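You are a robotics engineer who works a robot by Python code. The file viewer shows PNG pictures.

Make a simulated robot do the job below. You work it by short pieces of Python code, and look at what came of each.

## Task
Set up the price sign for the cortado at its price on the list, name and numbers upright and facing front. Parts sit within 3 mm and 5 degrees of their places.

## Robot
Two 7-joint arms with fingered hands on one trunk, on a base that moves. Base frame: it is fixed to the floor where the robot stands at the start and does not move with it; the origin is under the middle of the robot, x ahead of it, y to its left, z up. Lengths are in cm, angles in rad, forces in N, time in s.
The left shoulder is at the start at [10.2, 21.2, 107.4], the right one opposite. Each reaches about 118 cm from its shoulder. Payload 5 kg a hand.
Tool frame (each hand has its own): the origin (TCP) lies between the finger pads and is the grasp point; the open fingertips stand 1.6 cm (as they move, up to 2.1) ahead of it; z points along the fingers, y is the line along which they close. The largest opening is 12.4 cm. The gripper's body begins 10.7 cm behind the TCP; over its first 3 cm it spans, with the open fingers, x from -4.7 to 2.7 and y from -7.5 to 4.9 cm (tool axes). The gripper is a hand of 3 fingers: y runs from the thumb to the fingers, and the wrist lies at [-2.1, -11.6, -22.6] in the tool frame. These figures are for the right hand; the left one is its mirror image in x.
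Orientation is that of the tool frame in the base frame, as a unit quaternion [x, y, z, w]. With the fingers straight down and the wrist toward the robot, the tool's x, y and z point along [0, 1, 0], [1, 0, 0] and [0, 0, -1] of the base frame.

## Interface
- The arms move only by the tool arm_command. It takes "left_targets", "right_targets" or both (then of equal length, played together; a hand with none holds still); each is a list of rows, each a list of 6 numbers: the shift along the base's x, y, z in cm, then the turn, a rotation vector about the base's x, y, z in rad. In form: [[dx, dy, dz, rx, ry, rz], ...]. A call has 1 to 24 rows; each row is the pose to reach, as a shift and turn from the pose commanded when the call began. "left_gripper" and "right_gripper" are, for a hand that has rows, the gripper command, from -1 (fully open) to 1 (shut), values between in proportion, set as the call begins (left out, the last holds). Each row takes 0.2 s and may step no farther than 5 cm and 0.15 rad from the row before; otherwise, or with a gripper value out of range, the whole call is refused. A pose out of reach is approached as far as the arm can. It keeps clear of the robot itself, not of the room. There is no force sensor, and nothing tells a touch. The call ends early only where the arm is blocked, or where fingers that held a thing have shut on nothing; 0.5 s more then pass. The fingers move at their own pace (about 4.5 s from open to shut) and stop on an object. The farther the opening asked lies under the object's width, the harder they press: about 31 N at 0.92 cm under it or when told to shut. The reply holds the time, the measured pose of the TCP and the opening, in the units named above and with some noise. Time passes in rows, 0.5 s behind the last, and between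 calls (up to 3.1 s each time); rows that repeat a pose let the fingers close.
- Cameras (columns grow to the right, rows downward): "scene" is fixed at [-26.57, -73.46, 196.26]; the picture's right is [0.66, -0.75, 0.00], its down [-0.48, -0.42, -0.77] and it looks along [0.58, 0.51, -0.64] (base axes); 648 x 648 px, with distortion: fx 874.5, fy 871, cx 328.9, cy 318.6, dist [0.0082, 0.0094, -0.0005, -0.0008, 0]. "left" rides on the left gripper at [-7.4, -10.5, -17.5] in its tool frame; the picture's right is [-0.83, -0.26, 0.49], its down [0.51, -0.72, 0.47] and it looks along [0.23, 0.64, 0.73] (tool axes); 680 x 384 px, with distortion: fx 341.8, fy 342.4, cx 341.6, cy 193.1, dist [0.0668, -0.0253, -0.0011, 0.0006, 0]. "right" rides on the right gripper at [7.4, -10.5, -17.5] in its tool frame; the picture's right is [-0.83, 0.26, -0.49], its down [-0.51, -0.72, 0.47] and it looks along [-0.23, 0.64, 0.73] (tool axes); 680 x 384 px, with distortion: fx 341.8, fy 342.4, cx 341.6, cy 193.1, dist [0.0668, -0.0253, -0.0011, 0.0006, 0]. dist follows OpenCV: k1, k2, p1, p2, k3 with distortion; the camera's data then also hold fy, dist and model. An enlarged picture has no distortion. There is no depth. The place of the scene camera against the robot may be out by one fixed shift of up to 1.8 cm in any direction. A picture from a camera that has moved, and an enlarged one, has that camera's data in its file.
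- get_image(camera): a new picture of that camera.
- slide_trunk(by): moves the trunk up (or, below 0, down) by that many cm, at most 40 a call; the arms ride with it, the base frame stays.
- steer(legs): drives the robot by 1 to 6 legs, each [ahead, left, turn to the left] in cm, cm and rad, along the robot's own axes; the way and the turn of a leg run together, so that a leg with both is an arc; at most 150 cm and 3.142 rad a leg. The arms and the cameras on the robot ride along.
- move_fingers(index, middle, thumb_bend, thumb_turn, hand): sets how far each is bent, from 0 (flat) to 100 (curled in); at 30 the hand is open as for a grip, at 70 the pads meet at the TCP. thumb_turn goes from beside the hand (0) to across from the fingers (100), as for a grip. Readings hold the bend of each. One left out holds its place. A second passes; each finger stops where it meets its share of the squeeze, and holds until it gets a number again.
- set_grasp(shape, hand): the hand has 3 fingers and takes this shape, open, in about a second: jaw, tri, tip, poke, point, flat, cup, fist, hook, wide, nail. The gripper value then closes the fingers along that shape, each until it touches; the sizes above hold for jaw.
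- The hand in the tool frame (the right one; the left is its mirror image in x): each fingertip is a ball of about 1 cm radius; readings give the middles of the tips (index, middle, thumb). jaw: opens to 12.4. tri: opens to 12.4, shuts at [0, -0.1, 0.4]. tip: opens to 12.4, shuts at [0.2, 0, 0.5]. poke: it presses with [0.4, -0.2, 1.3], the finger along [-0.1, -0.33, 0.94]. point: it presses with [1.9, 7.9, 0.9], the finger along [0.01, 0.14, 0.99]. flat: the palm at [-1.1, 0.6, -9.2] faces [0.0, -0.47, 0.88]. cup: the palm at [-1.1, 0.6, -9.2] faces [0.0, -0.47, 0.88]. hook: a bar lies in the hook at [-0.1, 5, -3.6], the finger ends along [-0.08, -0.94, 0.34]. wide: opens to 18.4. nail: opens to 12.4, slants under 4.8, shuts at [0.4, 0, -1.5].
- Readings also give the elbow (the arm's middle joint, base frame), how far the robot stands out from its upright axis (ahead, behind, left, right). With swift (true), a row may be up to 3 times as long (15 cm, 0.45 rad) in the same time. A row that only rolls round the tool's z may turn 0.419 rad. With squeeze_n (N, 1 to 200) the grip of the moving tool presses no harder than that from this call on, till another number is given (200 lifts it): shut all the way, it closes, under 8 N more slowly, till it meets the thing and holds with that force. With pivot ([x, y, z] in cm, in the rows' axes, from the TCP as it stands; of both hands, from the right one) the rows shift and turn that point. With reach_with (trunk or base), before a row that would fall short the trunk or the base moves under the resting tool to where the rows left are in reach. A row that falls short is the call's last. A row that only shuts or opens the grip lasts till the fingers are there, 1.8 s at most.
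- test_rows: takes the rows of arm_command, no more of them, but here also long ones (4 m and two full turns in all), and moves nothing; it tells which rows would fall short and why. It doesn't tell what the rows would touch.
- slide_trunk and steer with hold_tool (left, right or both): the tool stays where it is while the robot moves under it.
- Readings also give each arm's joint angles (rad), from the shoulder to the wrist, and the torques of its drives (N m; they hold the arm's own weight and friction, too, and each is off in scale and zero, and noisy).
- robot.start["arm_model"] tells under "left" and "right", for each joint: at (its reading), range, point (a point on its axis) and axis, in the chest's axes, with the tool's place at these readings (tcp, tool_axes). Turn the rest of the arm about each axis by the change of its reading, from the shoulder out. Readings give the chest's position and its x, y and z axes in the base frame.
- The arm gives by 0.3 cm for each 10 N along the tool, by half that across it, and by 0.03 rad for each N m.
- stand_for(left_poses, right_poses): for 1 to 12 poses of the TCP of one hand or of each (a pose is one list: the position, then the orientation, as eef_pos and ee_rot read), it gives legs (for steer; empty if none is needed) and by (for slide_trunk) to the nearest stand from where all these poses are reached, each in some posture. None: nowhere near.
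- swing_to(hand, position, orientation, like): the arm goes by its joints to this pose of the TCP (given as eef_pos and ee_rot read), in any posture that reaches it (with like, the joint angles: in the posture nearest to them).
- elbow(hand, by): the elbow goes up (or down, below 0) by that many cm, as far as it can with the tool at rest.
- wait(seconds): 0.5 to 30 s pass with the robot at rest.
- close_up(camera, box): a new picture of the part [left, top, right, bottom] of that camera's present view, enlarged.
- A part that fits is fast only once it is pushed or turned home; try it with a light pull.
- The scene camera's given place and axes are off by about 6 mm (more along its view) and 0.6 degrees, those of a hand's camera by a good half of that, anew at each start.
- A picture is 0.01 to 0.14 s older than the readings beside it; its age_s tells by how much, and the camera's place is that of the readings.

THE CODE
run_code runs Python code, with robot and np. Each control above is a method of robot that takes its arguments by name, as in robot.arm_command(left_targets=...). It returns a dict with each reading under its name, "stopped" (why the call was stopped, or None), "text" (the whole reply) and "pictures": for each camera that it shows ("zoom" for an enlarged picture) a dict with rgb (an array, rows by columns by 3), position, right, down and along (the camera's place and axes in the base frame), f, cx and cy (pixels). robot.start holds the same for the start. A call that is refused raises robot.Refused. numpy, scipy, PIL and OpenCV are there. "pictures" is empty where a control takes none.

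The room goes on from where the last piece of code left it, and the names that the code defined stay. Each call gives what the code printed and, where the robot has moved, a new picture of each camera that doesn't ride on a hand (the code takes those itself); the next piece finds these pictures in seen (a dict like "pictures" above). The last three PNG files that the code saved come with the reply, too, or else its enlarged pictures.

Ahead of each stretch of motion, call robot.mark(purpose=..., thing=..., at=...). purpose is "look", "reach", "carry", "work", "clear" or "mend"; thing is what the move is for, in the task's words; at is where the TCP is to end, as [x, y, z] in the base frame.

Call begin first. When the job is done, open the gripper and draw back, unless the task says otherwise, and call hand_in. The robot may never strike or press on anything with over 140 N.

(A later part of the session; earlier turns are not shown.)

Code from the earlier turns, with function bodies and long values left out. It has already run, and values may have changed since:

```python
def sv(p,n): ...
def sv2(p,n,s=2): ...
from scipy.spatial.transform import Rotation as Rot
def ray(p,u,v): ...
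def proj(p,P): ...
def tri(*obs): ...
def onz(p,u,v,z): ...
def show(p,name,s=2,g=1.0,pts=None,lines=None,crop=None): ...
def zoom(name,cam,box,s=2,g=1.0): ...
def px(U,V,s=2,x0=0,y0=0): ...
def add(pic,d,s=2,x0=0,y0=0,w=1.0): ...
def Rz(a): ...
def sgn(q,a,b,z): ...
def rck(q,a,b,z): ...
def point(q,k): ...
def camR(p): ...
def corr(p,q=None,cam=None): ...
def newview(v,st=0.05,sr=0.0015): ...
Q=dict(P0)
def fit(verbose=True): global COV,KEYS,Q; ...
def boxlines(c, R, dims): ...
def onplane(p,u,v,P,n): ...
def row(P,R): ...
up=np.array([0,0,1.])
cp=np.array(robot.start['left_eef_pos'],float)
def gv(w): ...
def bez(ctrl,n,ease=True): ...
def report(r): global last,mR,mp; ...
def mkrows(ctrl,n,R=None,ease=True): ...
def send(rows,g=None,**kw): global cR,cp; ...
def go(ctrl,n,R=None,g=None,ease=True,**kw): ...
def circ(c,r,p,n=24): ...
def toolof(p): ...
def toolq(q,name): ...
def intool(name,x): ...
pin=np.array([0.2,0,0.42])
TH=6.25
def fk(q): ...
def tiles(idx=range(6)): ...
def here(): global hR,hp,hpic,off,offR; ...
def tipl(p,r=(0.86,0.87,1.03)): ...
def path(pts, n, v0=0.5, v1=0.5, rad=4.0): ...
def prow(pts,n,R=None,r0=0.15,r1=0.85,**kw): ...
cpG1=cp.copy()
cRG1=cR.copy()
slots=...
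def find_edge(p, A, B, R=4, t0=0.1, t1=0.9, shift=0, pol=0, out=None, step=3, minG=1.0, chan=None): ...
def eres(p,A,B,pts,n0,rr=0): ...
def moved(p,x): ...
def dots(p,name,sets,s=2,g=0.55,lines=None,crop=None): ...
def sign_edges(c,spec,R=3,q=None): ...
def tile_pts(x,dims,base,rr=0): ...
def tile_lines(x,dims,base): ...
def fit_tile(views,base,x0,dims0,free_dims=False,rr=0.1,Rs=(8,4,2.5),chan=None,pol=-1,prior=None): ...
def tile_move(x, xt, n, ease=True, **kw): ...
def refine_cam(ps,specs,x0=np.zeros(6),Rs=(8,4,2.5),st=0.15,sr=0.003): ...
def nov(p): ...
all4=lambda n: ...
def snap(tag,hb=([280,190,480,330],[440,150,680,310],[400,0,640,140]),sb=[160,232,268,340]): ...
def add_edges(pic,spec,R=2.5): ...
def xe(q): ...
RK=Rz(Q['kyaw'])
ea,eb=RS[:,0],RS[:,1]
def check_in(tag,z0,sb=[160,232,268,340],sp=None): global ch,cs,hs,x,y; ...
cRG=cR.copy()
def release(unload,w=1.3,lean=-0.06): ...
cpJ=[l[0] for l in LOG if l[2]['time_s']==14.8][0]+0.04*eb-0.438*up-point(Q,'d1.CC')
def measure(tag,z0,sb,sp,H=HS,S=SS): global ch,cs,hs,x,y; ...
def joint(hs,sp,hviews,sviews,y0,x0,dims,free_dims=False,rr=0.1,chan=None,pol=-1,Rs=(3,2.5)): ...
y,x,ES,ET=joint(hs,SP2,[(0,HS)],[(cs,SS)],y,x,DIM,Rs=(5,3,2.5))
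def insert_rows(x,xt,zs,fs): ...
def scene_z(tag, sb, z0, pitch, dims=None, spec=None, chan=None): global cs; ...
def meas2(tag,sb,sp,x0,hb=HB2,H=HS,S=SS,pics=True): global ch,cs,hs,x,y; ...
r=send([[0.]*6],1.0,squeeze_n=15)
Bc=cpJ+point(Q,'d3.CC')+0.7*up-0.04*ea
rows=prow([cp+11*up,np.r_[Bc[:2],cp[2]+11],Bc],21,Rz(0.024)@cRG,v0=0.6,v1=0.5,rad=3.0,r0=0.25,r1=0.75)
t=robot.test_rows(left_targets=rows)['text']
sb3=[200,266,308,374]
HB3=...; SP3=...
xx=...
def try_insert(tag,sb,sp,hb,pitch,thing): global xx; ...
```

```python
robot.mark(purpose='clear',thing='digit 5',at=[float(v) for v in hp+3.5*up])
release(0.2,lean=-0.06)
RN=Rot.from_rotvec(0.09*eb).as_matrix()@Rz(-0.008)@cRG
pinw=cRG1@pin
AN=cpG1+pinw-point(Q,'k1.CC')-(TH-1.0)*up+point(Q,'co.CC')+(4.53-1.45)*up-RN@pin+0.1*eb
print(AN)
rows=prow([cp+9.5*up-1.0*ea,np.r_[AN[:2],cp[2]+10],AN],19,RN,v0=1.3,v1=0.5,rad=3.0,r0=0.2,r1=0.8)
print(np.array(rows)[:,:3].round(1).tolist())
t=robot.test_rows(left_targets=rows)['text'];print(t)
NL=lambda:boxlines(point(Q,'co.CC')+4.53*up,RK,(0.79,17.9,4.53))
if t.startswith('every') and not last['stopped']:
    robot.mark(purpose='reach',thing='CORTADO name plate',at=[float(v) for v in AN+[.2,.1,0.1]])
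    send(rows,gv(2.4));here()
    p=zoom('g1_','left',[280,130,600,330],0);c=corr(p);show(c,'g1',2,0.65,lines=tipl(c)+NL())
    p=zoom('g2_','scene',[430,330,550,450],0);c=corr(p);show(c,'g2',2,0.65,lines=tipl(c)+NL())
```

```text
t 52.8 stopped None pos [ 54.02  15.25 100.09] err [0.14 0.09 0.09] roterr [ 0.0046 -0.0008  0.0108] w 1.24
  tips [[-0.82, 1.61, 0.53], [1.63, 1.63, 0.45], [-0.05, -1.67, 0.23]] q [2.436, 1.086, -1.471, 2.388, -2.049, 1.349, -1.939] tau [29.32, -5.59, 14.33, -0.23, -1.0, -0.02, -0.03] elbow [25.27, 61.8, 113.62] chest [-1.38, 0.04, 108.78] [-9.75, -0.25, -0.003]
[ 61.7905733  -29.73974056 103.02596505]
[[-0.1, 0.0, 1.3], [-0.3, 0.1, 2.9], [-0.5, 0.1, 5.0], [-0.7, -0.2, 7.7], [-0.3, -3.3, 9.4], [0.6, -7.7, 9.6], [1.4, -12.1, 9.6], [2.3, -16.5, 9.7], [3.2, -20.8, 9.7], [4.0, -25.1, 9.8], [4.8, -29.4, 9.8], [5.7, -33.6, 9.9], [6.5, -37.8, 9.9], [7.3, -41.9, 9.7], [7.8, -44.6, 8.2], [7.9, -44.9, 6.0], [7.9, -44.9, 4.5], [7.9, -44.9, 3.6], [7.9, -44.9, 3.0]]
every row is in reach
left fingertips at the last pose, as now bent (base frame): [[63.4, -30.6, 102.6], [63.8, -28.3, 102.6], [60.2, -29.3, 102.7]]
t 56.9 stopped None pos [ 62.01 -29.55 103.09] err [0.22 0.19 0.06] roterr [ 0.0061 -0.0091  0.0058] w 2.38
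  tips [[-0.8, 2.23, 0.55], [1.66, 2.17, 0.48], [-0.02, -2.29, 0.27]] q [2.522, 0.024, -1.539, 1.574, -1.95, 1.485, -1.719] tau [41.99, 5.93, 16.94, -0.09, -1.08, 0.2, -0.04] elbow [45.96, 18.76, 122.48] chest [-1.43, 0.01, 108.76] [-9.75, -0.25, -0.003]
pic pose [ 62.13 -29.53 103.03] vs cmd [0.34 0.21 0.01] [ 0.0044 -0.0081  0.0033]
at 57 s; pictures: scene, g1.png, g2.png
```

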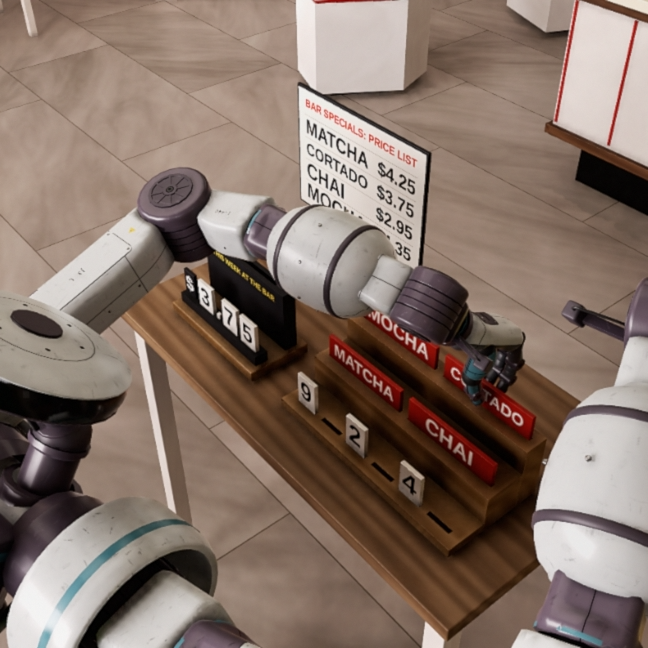

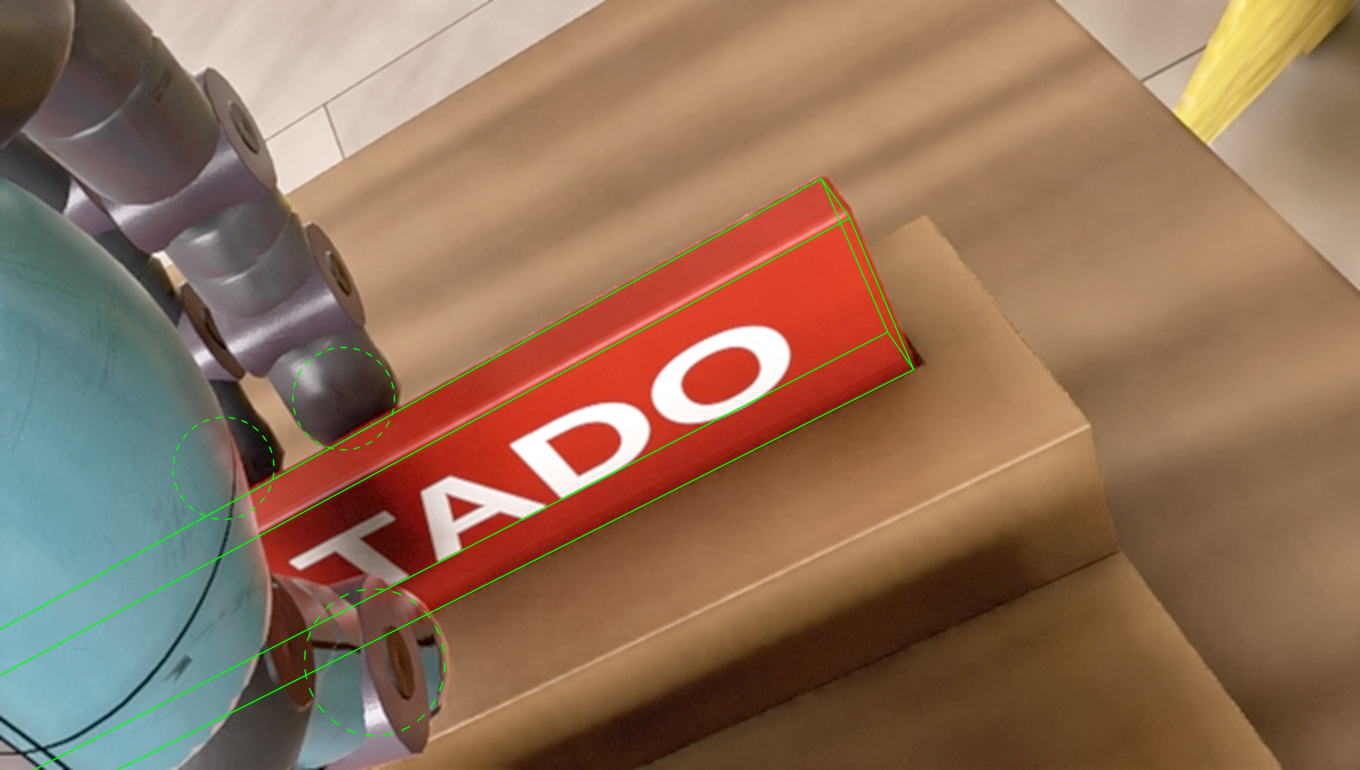

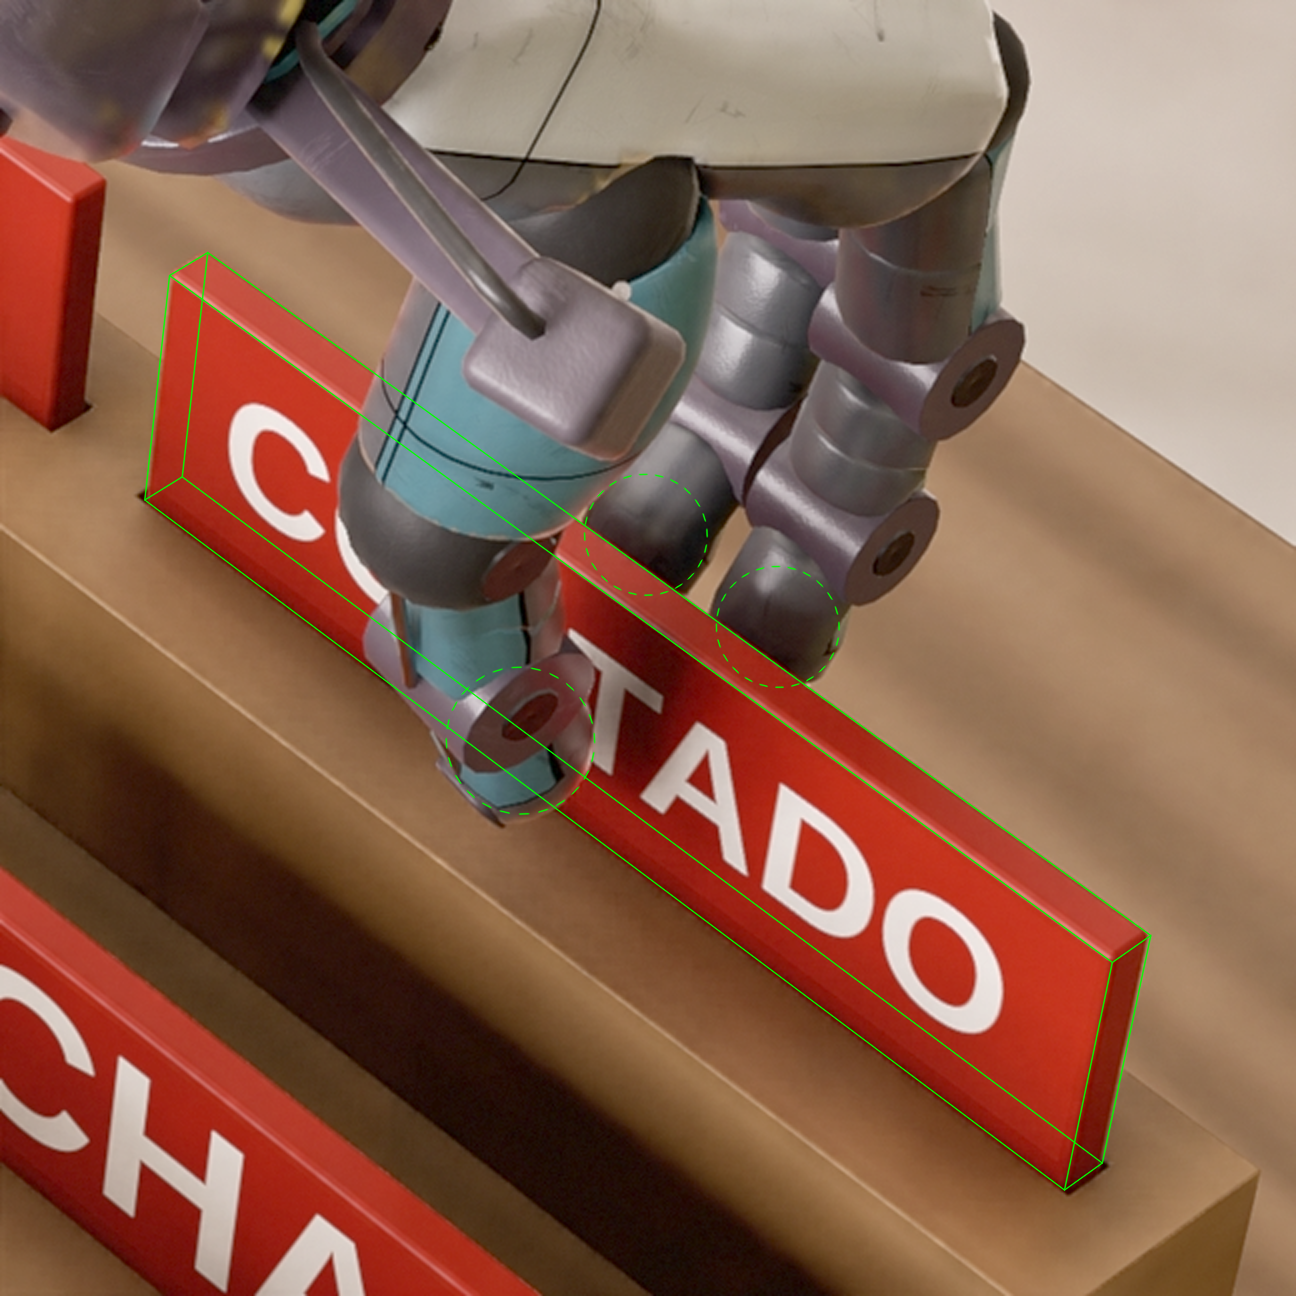

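```python
r=send([[0.]*6],1.0,squeeze_n=18)
Bc=cp+point(Q,'ns.CC')-point(Q,'co.CC')+2.5*up+0.05*ea
rows=prow([cp+9*up,np.r_[Bc[:2],cp[2]+9],Bc],24,v0=0.5,v1=0.4,rad=2.5)
print(np.array(rows)[:,:3].round(1).tolist())
t=robot.test_rows(left_targets=rows)['text'];print(t)
sb4=[190,200,298,308]
if t.startswith('every') and not r['stopped'] and r['left_gripper_width']>0.1:
    robot.mark(purpose='carry',thing='CORTADO name plate',at=[float(v) for v in Bc-2.7*up+[.25,.15,.05]])
    send(rows);here();base=point(Q,'ns.CC')
    show(corr(hpic),'l',2,0.6,lines=slots())
    HB4=([340,140,600,300],[340,230,680,384])
    hs,cs=snap('na',hb=HB4,sb=sb4)
    ND=np.array([0.79,17.9,5.73]);x0=np.array([0,0,1.3,0,0,0.])
    show(hs[0],'o1',2,0.55,lines=tile_lines(x0,ND,base));show(cs,'o2',2,0.55,lines=tile_lines(x0,ND,base))
```

```text
t 58.4 stopped None pos [ 62.02 -29.54 103.06] err [0.23 0.2  0.03] roterr [ 0.0049 -0.0076  0.0045] w 0.42
  tips [[-0.82, 0.83, 0.52], [1.53, 0.97, 0.5], [-0.02, -1.44, 0.27]] q [2.522, 0.024, -1.539, 1.574, -1.95, 1.485, -1.719] tau [42.61, 4.87, 16.93, -0.51, -1.07, 0.28, -0.06] elbow [45.96, 18.76, 122.48] chest [-1.42, -0.0, 108.76] [-9.75, -0.25, -0.003]
[[0.0, 0.0, 0.5], [0.0, 0.0, 1.2], [0.0, 0.0, 2.3], [0.0, 0.0, 3.8], [0.0, 0.0, 6.0], [0.0, 1.2, 8.4], [0.1, 4.7, 9.0], [0.1, 8.6, 9.0], [0.2, 12.5, 9.0], [0.2, 16.4, 9.0], [0.3, 20.3, 9.0], [0.3, 24.2, 9.0], [0.3, 28.0, 9.0], [0.4, 31.9, 9.0], [0.4, 35.8, 9.0], [0.5, 39.6, 9.0], [0.5, 43.5, 9.0], [0.6, 47.0, 9.0], [0.6, 49.8, 8.9], [0.6, 51.8, 8.2], [0.6, 52.5, 7.0], [0.6, 52.5, 6.0], [0.6, 52.5, 5.4], [0.6, 52.5, 5.0]]
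every row is in reach
left fingertips at the last pose, as now bent (base frame): [[63.3, 21.9, 107.6], [63.8, 24.3, 107.6], [61.2, 23.1, 107.6]]
t 63.7 stopped None pos [ 62.58  22.92 107.84] err [ 0.14  0.14 -0.17] roterr [ 0.0049 -0.0076  0.0045] w 0.29
  tips [[-0.8, 0.93, 0.6], [1.66, 0.99, 0.51], [-0.02, -1.44, 0.27]] q [2.48, 1.054, -1.386, 2.018, -1.775, 1.407, -2.313] tau [33.04, -6.74, 16.4, -0.39, -0.71, -0.53, -0.02] elbow [25.77, 61.1, 115.64] chest [-1.43, 0.02, 108.75] [-9.75, -0.25, -0.003]
pic pose [ 62.68  22.89 108.05] vs cmd [0.24 0.11 0.04] [ 0.0045 -0.0083  0.0031]
at 64 s; pictures: scene, l.png, o1.png, o2.png
```

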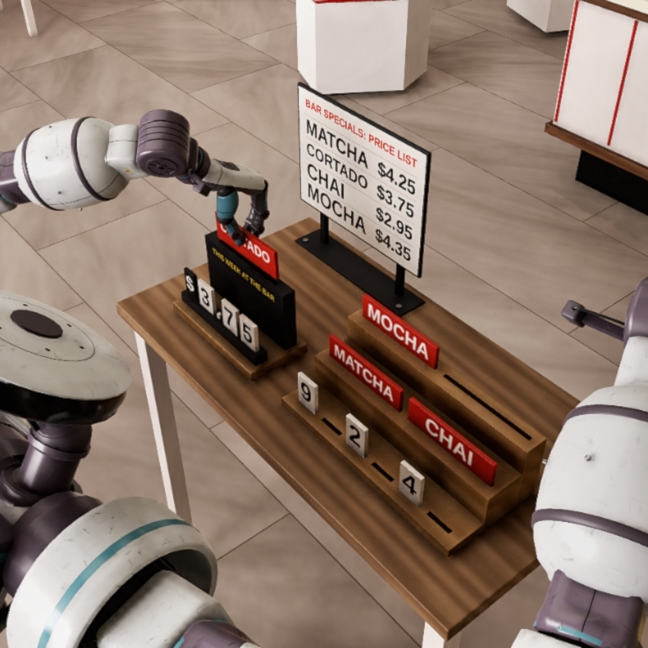

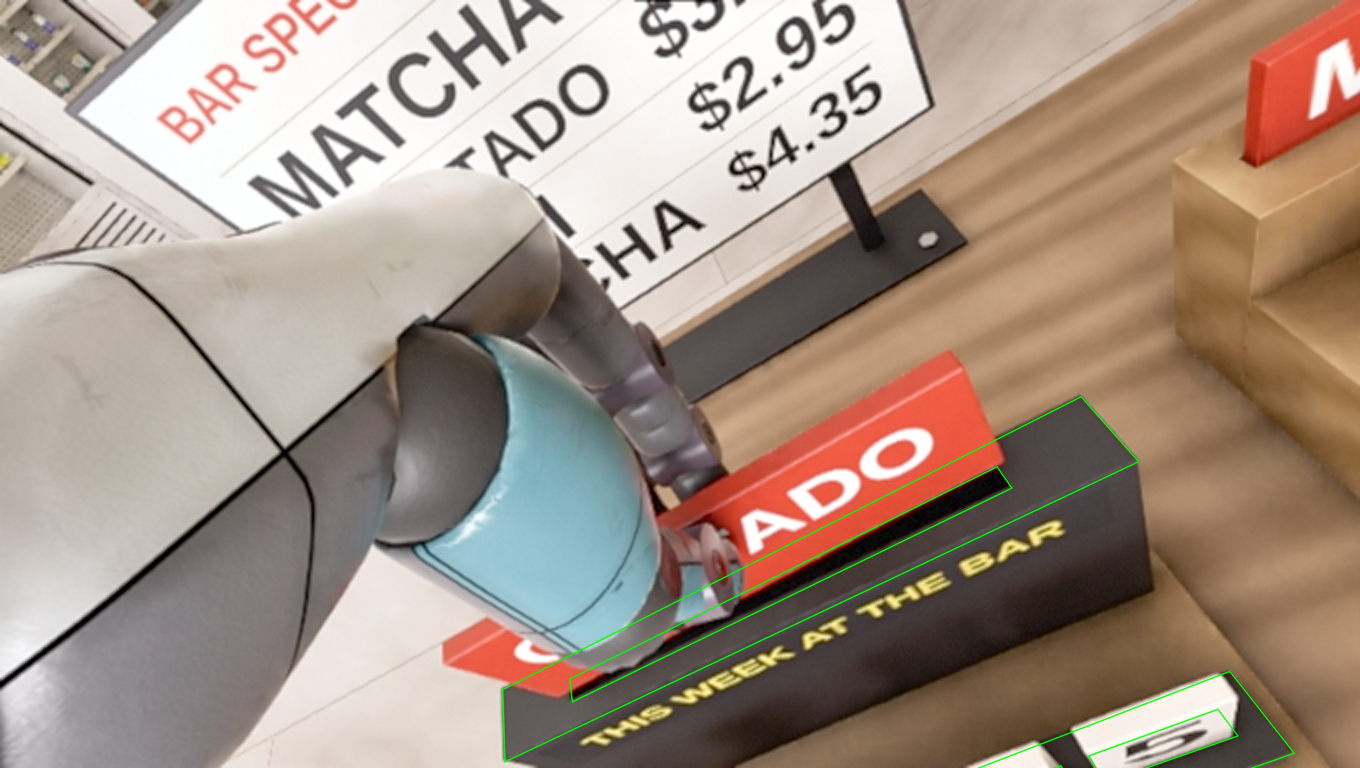

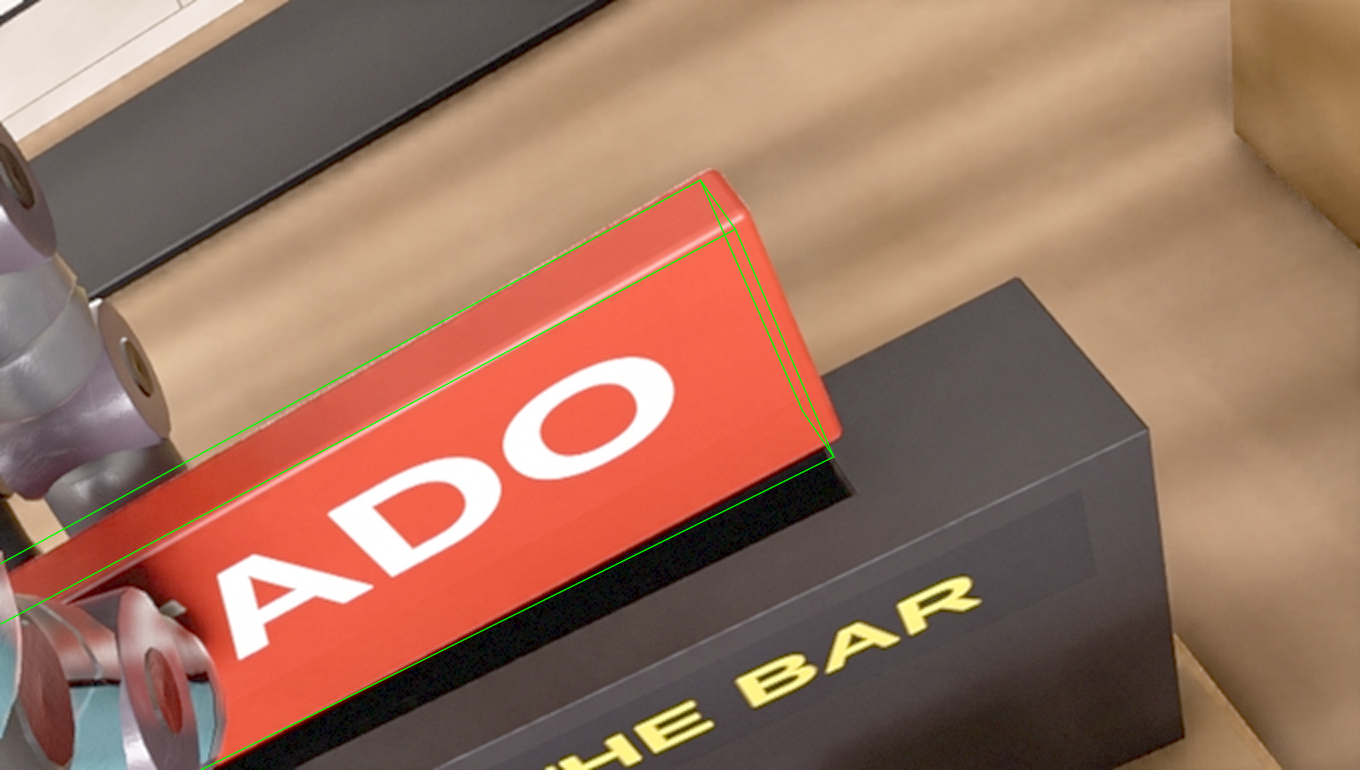

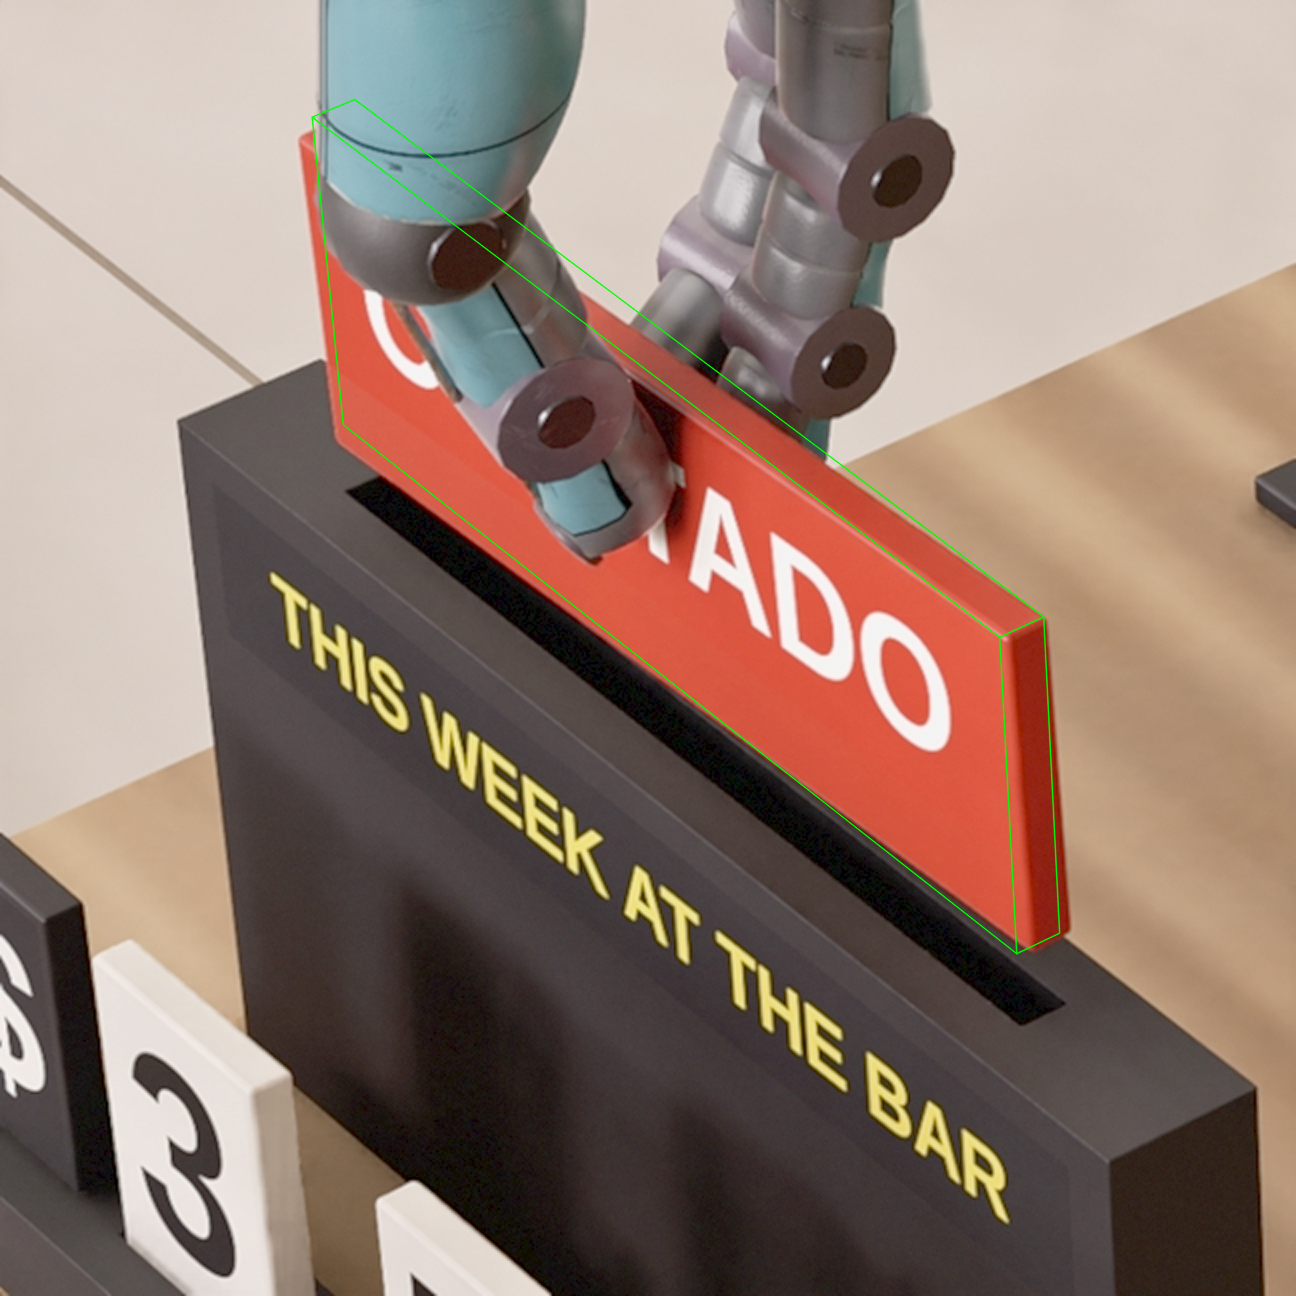

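```python
HB4=([340,140,600,300],[200,280,384,384],[440,250,680,384])
SP4=[[('ns.F',0.55,0.97),('bt.B',0.89,0.99),'bt.R',('bb.F',0.93,0.99)],[('ns.F',0.02,0.14),'bt.L',('bt.B',0.005,0.04)],[('bb.F',0.62,0.98),('rt.R',0.3,0.95)]]
HN0=[('BLt','BRt',0.62,0.97),('FLb','FRb',0.56,0.97),('FRb','FRt',0.08,0.92)]
HN1=[('BLt','BRt',0.01,0.06),('FLt','BLt',0.1,0.9),('FLb','FLt',0.08,0.92),('FLb','FRb',0.01,0.07)]
SN=[('BLt','BRt',0.72,0.98),('BRt','BRb',0.05,0.95),('BRb','FRb',0.1,0.9),('FLb','FRb',0.02,0.3),('FLb','FRb',0.7,0.98),('FLb','FLt',0.05,0.95)]
RC=(1,-0.6,-0.4)
def meas4(tag,x0,dims,free=False,Rs=(10,6,3,2.5),pics=True):
    global hs,cs,x,y
    hs,cs=snap(tag,hb=HB4,sb=sb4)
    y,_=refine_cam(hs,SP4,np.zeros(6),Rs=(8,4,2.5))
    y,x,ES,ET=joint(hs,SP4,[(0,HN0),(1,HN1)],[(cs,SN)],y,np.array(x0,float),dims,free,Rs=Rs,chan=RC)
    if pics:
        L=tile_lines(x,x[6:],base)
        for i in(0,1): dots(moved(hs[i],y),f'{tag}{i}',[e[3] for e in ET if isinstance(e[0],int) and e[0]==i]+[e[3] for e in ES if e[0]==i],2,lines=L+slots())
        dots(cs,tag+'2',[e[3] for e in ET if e[0] is cs],2,lines=L+slots()[12:16],crop=(80,40,648,600))
meas4('nb',[0,0,1.3,-0.005,-0.02,0.018],ND,True)
```

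```text
cam [-0.0409  0.1773  0.0145  0.0045  0.0021 -0.0011] [('ns.FLFR', 0.1), ('bt.BLBR', 0.1), ('bt.FRBR', 0.1), ('bb.FLFR', -0.1), ('ns.FLFR', 0.1), ('bt.FLBL', -0.1), ('bt.BLBR', 0.1), ('bb.FLFR', -0.1), ('rt.FRBR', -0.1)]
cam [-0.0057  0.1243  0.0335  0.0027  0.0012 -0.0007]
bottom [-0.117 -0.219  1.279] rot [-0.0078 -0.0181  0.0233] dims [ 0.778 17.936  5.759] sd [0.009 0.013 0.014 0.002 0.002 0.001 0.007 0.027 0.012]
[('ns.FLFR', -0.1), ('bt.BLBR', 0.5), ('bt.FRBR', 0.1), ('bb.FLFR', 0.1), ('ns.FLFR', -0.1), ('bt.FLBL', -0.1), ('bt.BLBR', -0.0), ('bb.FLFR', 0.1), ('rt.FRBR', -0.1)]
[('BLtBRt', 40, -0.3, 0.2), ('FLbFRb', 40, 0.2, 0.1), ('FRbFRt', 33, -0.1, 0.1), ('BLtBRt', 17, 0.1, 0.1), ('FLtBLt', 8, 0.1, 0.1), ('FLbFLt', 40, -0.1, 0.1), ('FLbFRb', 18, 0.1, 0.2), ('BLtBRt', 37, 0.1, 0.1), ('BRtBRb', 40, 0.3, 0.3), ('BRbFRb', 4, -0.1, 0.1), ('FLbFRb', 39, 0.1, 0.1), ('FLbFRb', 39, -0.3, 0.0), ('FLbFLt', 40, -0.1, 0.2)]
at 64 s; pictures: nb0.png, nb1.png, nb2.png
```

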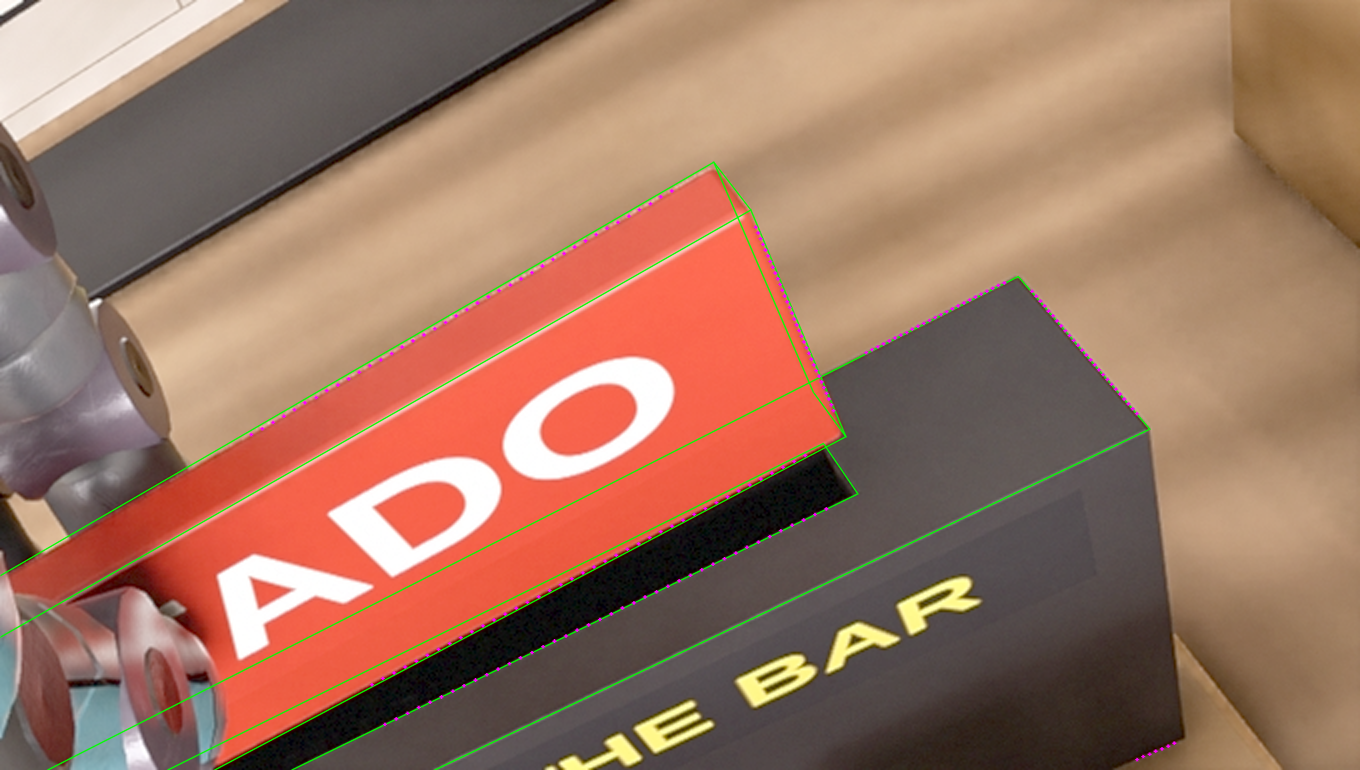

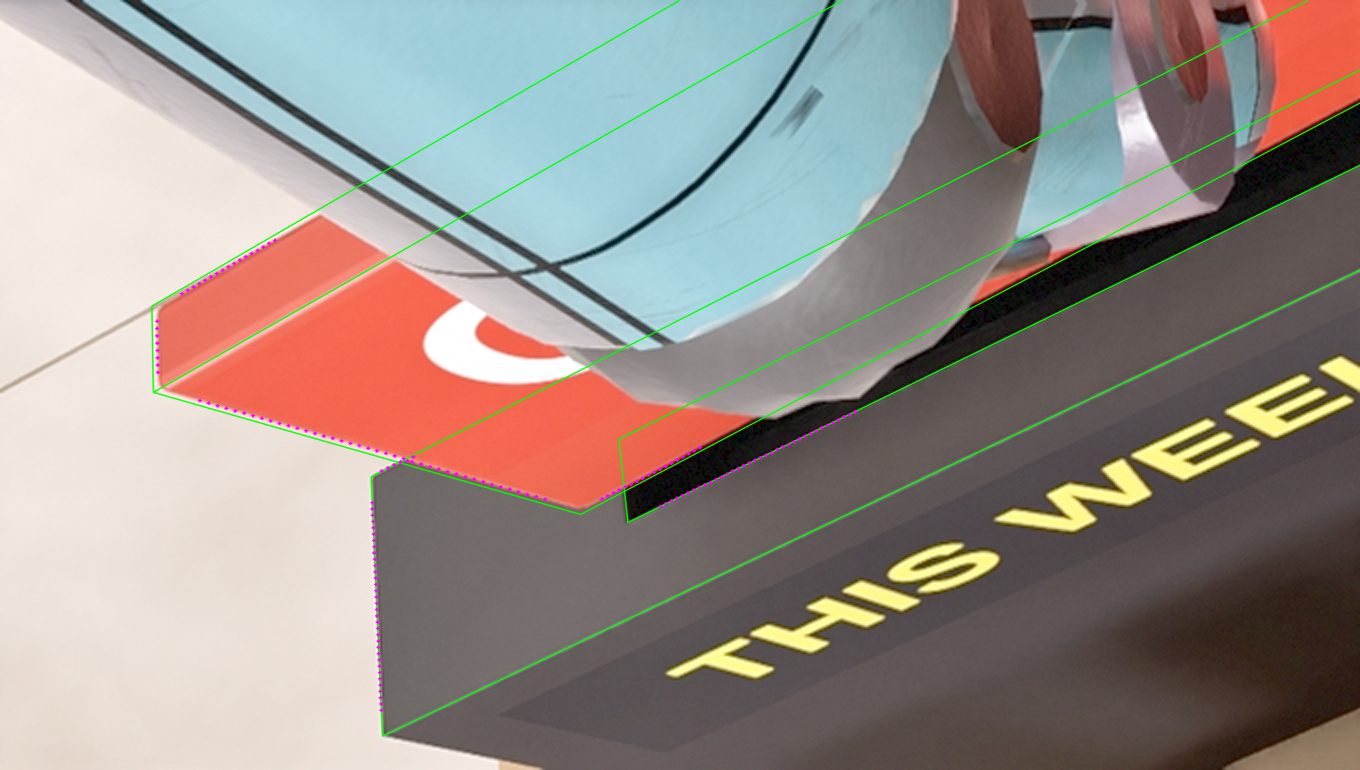

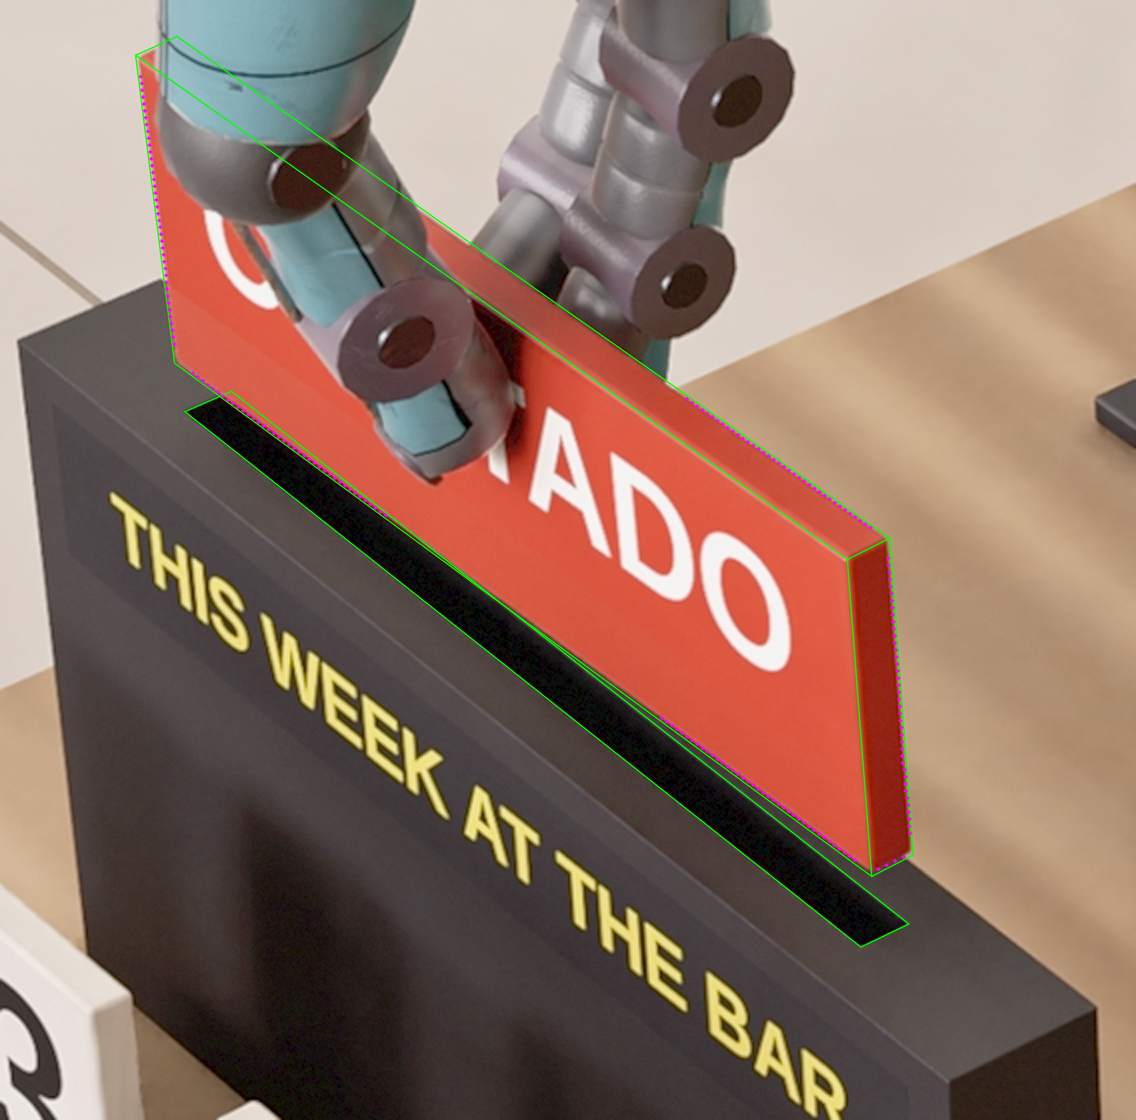

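```python
ND=x[6:].copy()
send(insert_rows(x,[0,0.10,0,0.03,0,0],[1.05,0.78,0.58,0.47],[0.3,0.65,0.9,1]));here()
meas4('nc',[0,0.10,0.47,0.03,0,0],ND,Rs=(7,4,2.5))
print('right end a,z',x[0]+9*x[5],x[2]-9*x[3],'left end a,z',x[0]-9*x[5],x[2]+9*x[3])
```

```text
t 64.9 stopped None pos [ 62.79  23.02 107.15] err [ 0.13  0.14 -0.04] roterr [ 0.0027 -0.0085  0.0053] w 0.29
  tips [[-0.8, 0.93, 0.6], [1.66, 0.99, 0.51], [-0.02, -1.44, 0.27]] q [2.496, 1.044, -1.419, 2.009, -1.773, 1.41, -2.346] tau [33.53, -6.49, 16.78, -0.06, -0.6, -0.56, -0.01] elbow [26.15, 60.9, 115.6] chest [-1.41, -0.0, 108.72] [-9.75, -0.25, -0.003]
pic pose [ 63.04  23.01 107.22] vs cmd [0.38 0.13 0.02] [ 0.0021 -0.005   0.0053]
cam [ 0.0321  0.2531 -0.1074  0.0063  0.0017  0.    ] [('ns.FLFR', 0.1), ('bt.BLBR', 0.3), ('bt.FRBR', 0.1), ('bb.FLFR', 0.1), ('ns.FLFR', 0.1), ('bt.FLBL', -0.1), ('bt.BLBR', 0.1), ('bb.FLFR', 0.1), ('rt.FRBR', -0.1)]
cam [ 3.590e-02  2.414e-01 -1.032e-01  5.800e-03  1.500e-03 -1.000e-04]
bottom [0.004 0.088 0.479] rot [0.0274 0.0004 0.0011] dims [ 0.778 17.937  5.76 ] sd [0.005 0.008 0.007 0.001 0.001 0.    0.003 0.003 0.003]
[('ns.FLFR', 0.1), ('bt.BLBR', 0.3), ('bt.FRBR', 0.1), ('bb.FLFR', -0.1), ('ns.FLFR', 0.1), ('bt.FLBL', -0.1), ('bt.BLBR', -0.1), ('bb.FLFR', -0.1), ('rt.FRBR', -0.1)]
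[('BLtBRt', 40, -0.1, 0.2), ('FLbFRb', 40, 0.1, 0.1), ('FRbFRt', 33, -0.0, 0.2), ('BLtBRt', 17, 0.0, 0.1), ('FLtBLt', 8, 0.2, 0.1), ('FLbFLt', 40, -0.3, 0.2), ('FLbFRb', 18, -0.0, 0.2), ('BLtBRt', 37, -0.1, 0.1), ('BRtBRb', 40, 0.3, 0.3), ('BRbFRb', 4, -0.1, 0.1), ('FLbFRb', 40, 0.5, 0.1), ('FLbFRb', 40, -0.1, 0.1), ('FLbFLt', 40, 0.2, 0.2)]
right end a,z 0.014459205170773318 0.23253746218755267 left end a,z -0.005469440868191223 0.7256127264902494
at 65 s; pictures: scene, nc0.png, nc1.png, nc2.png
```

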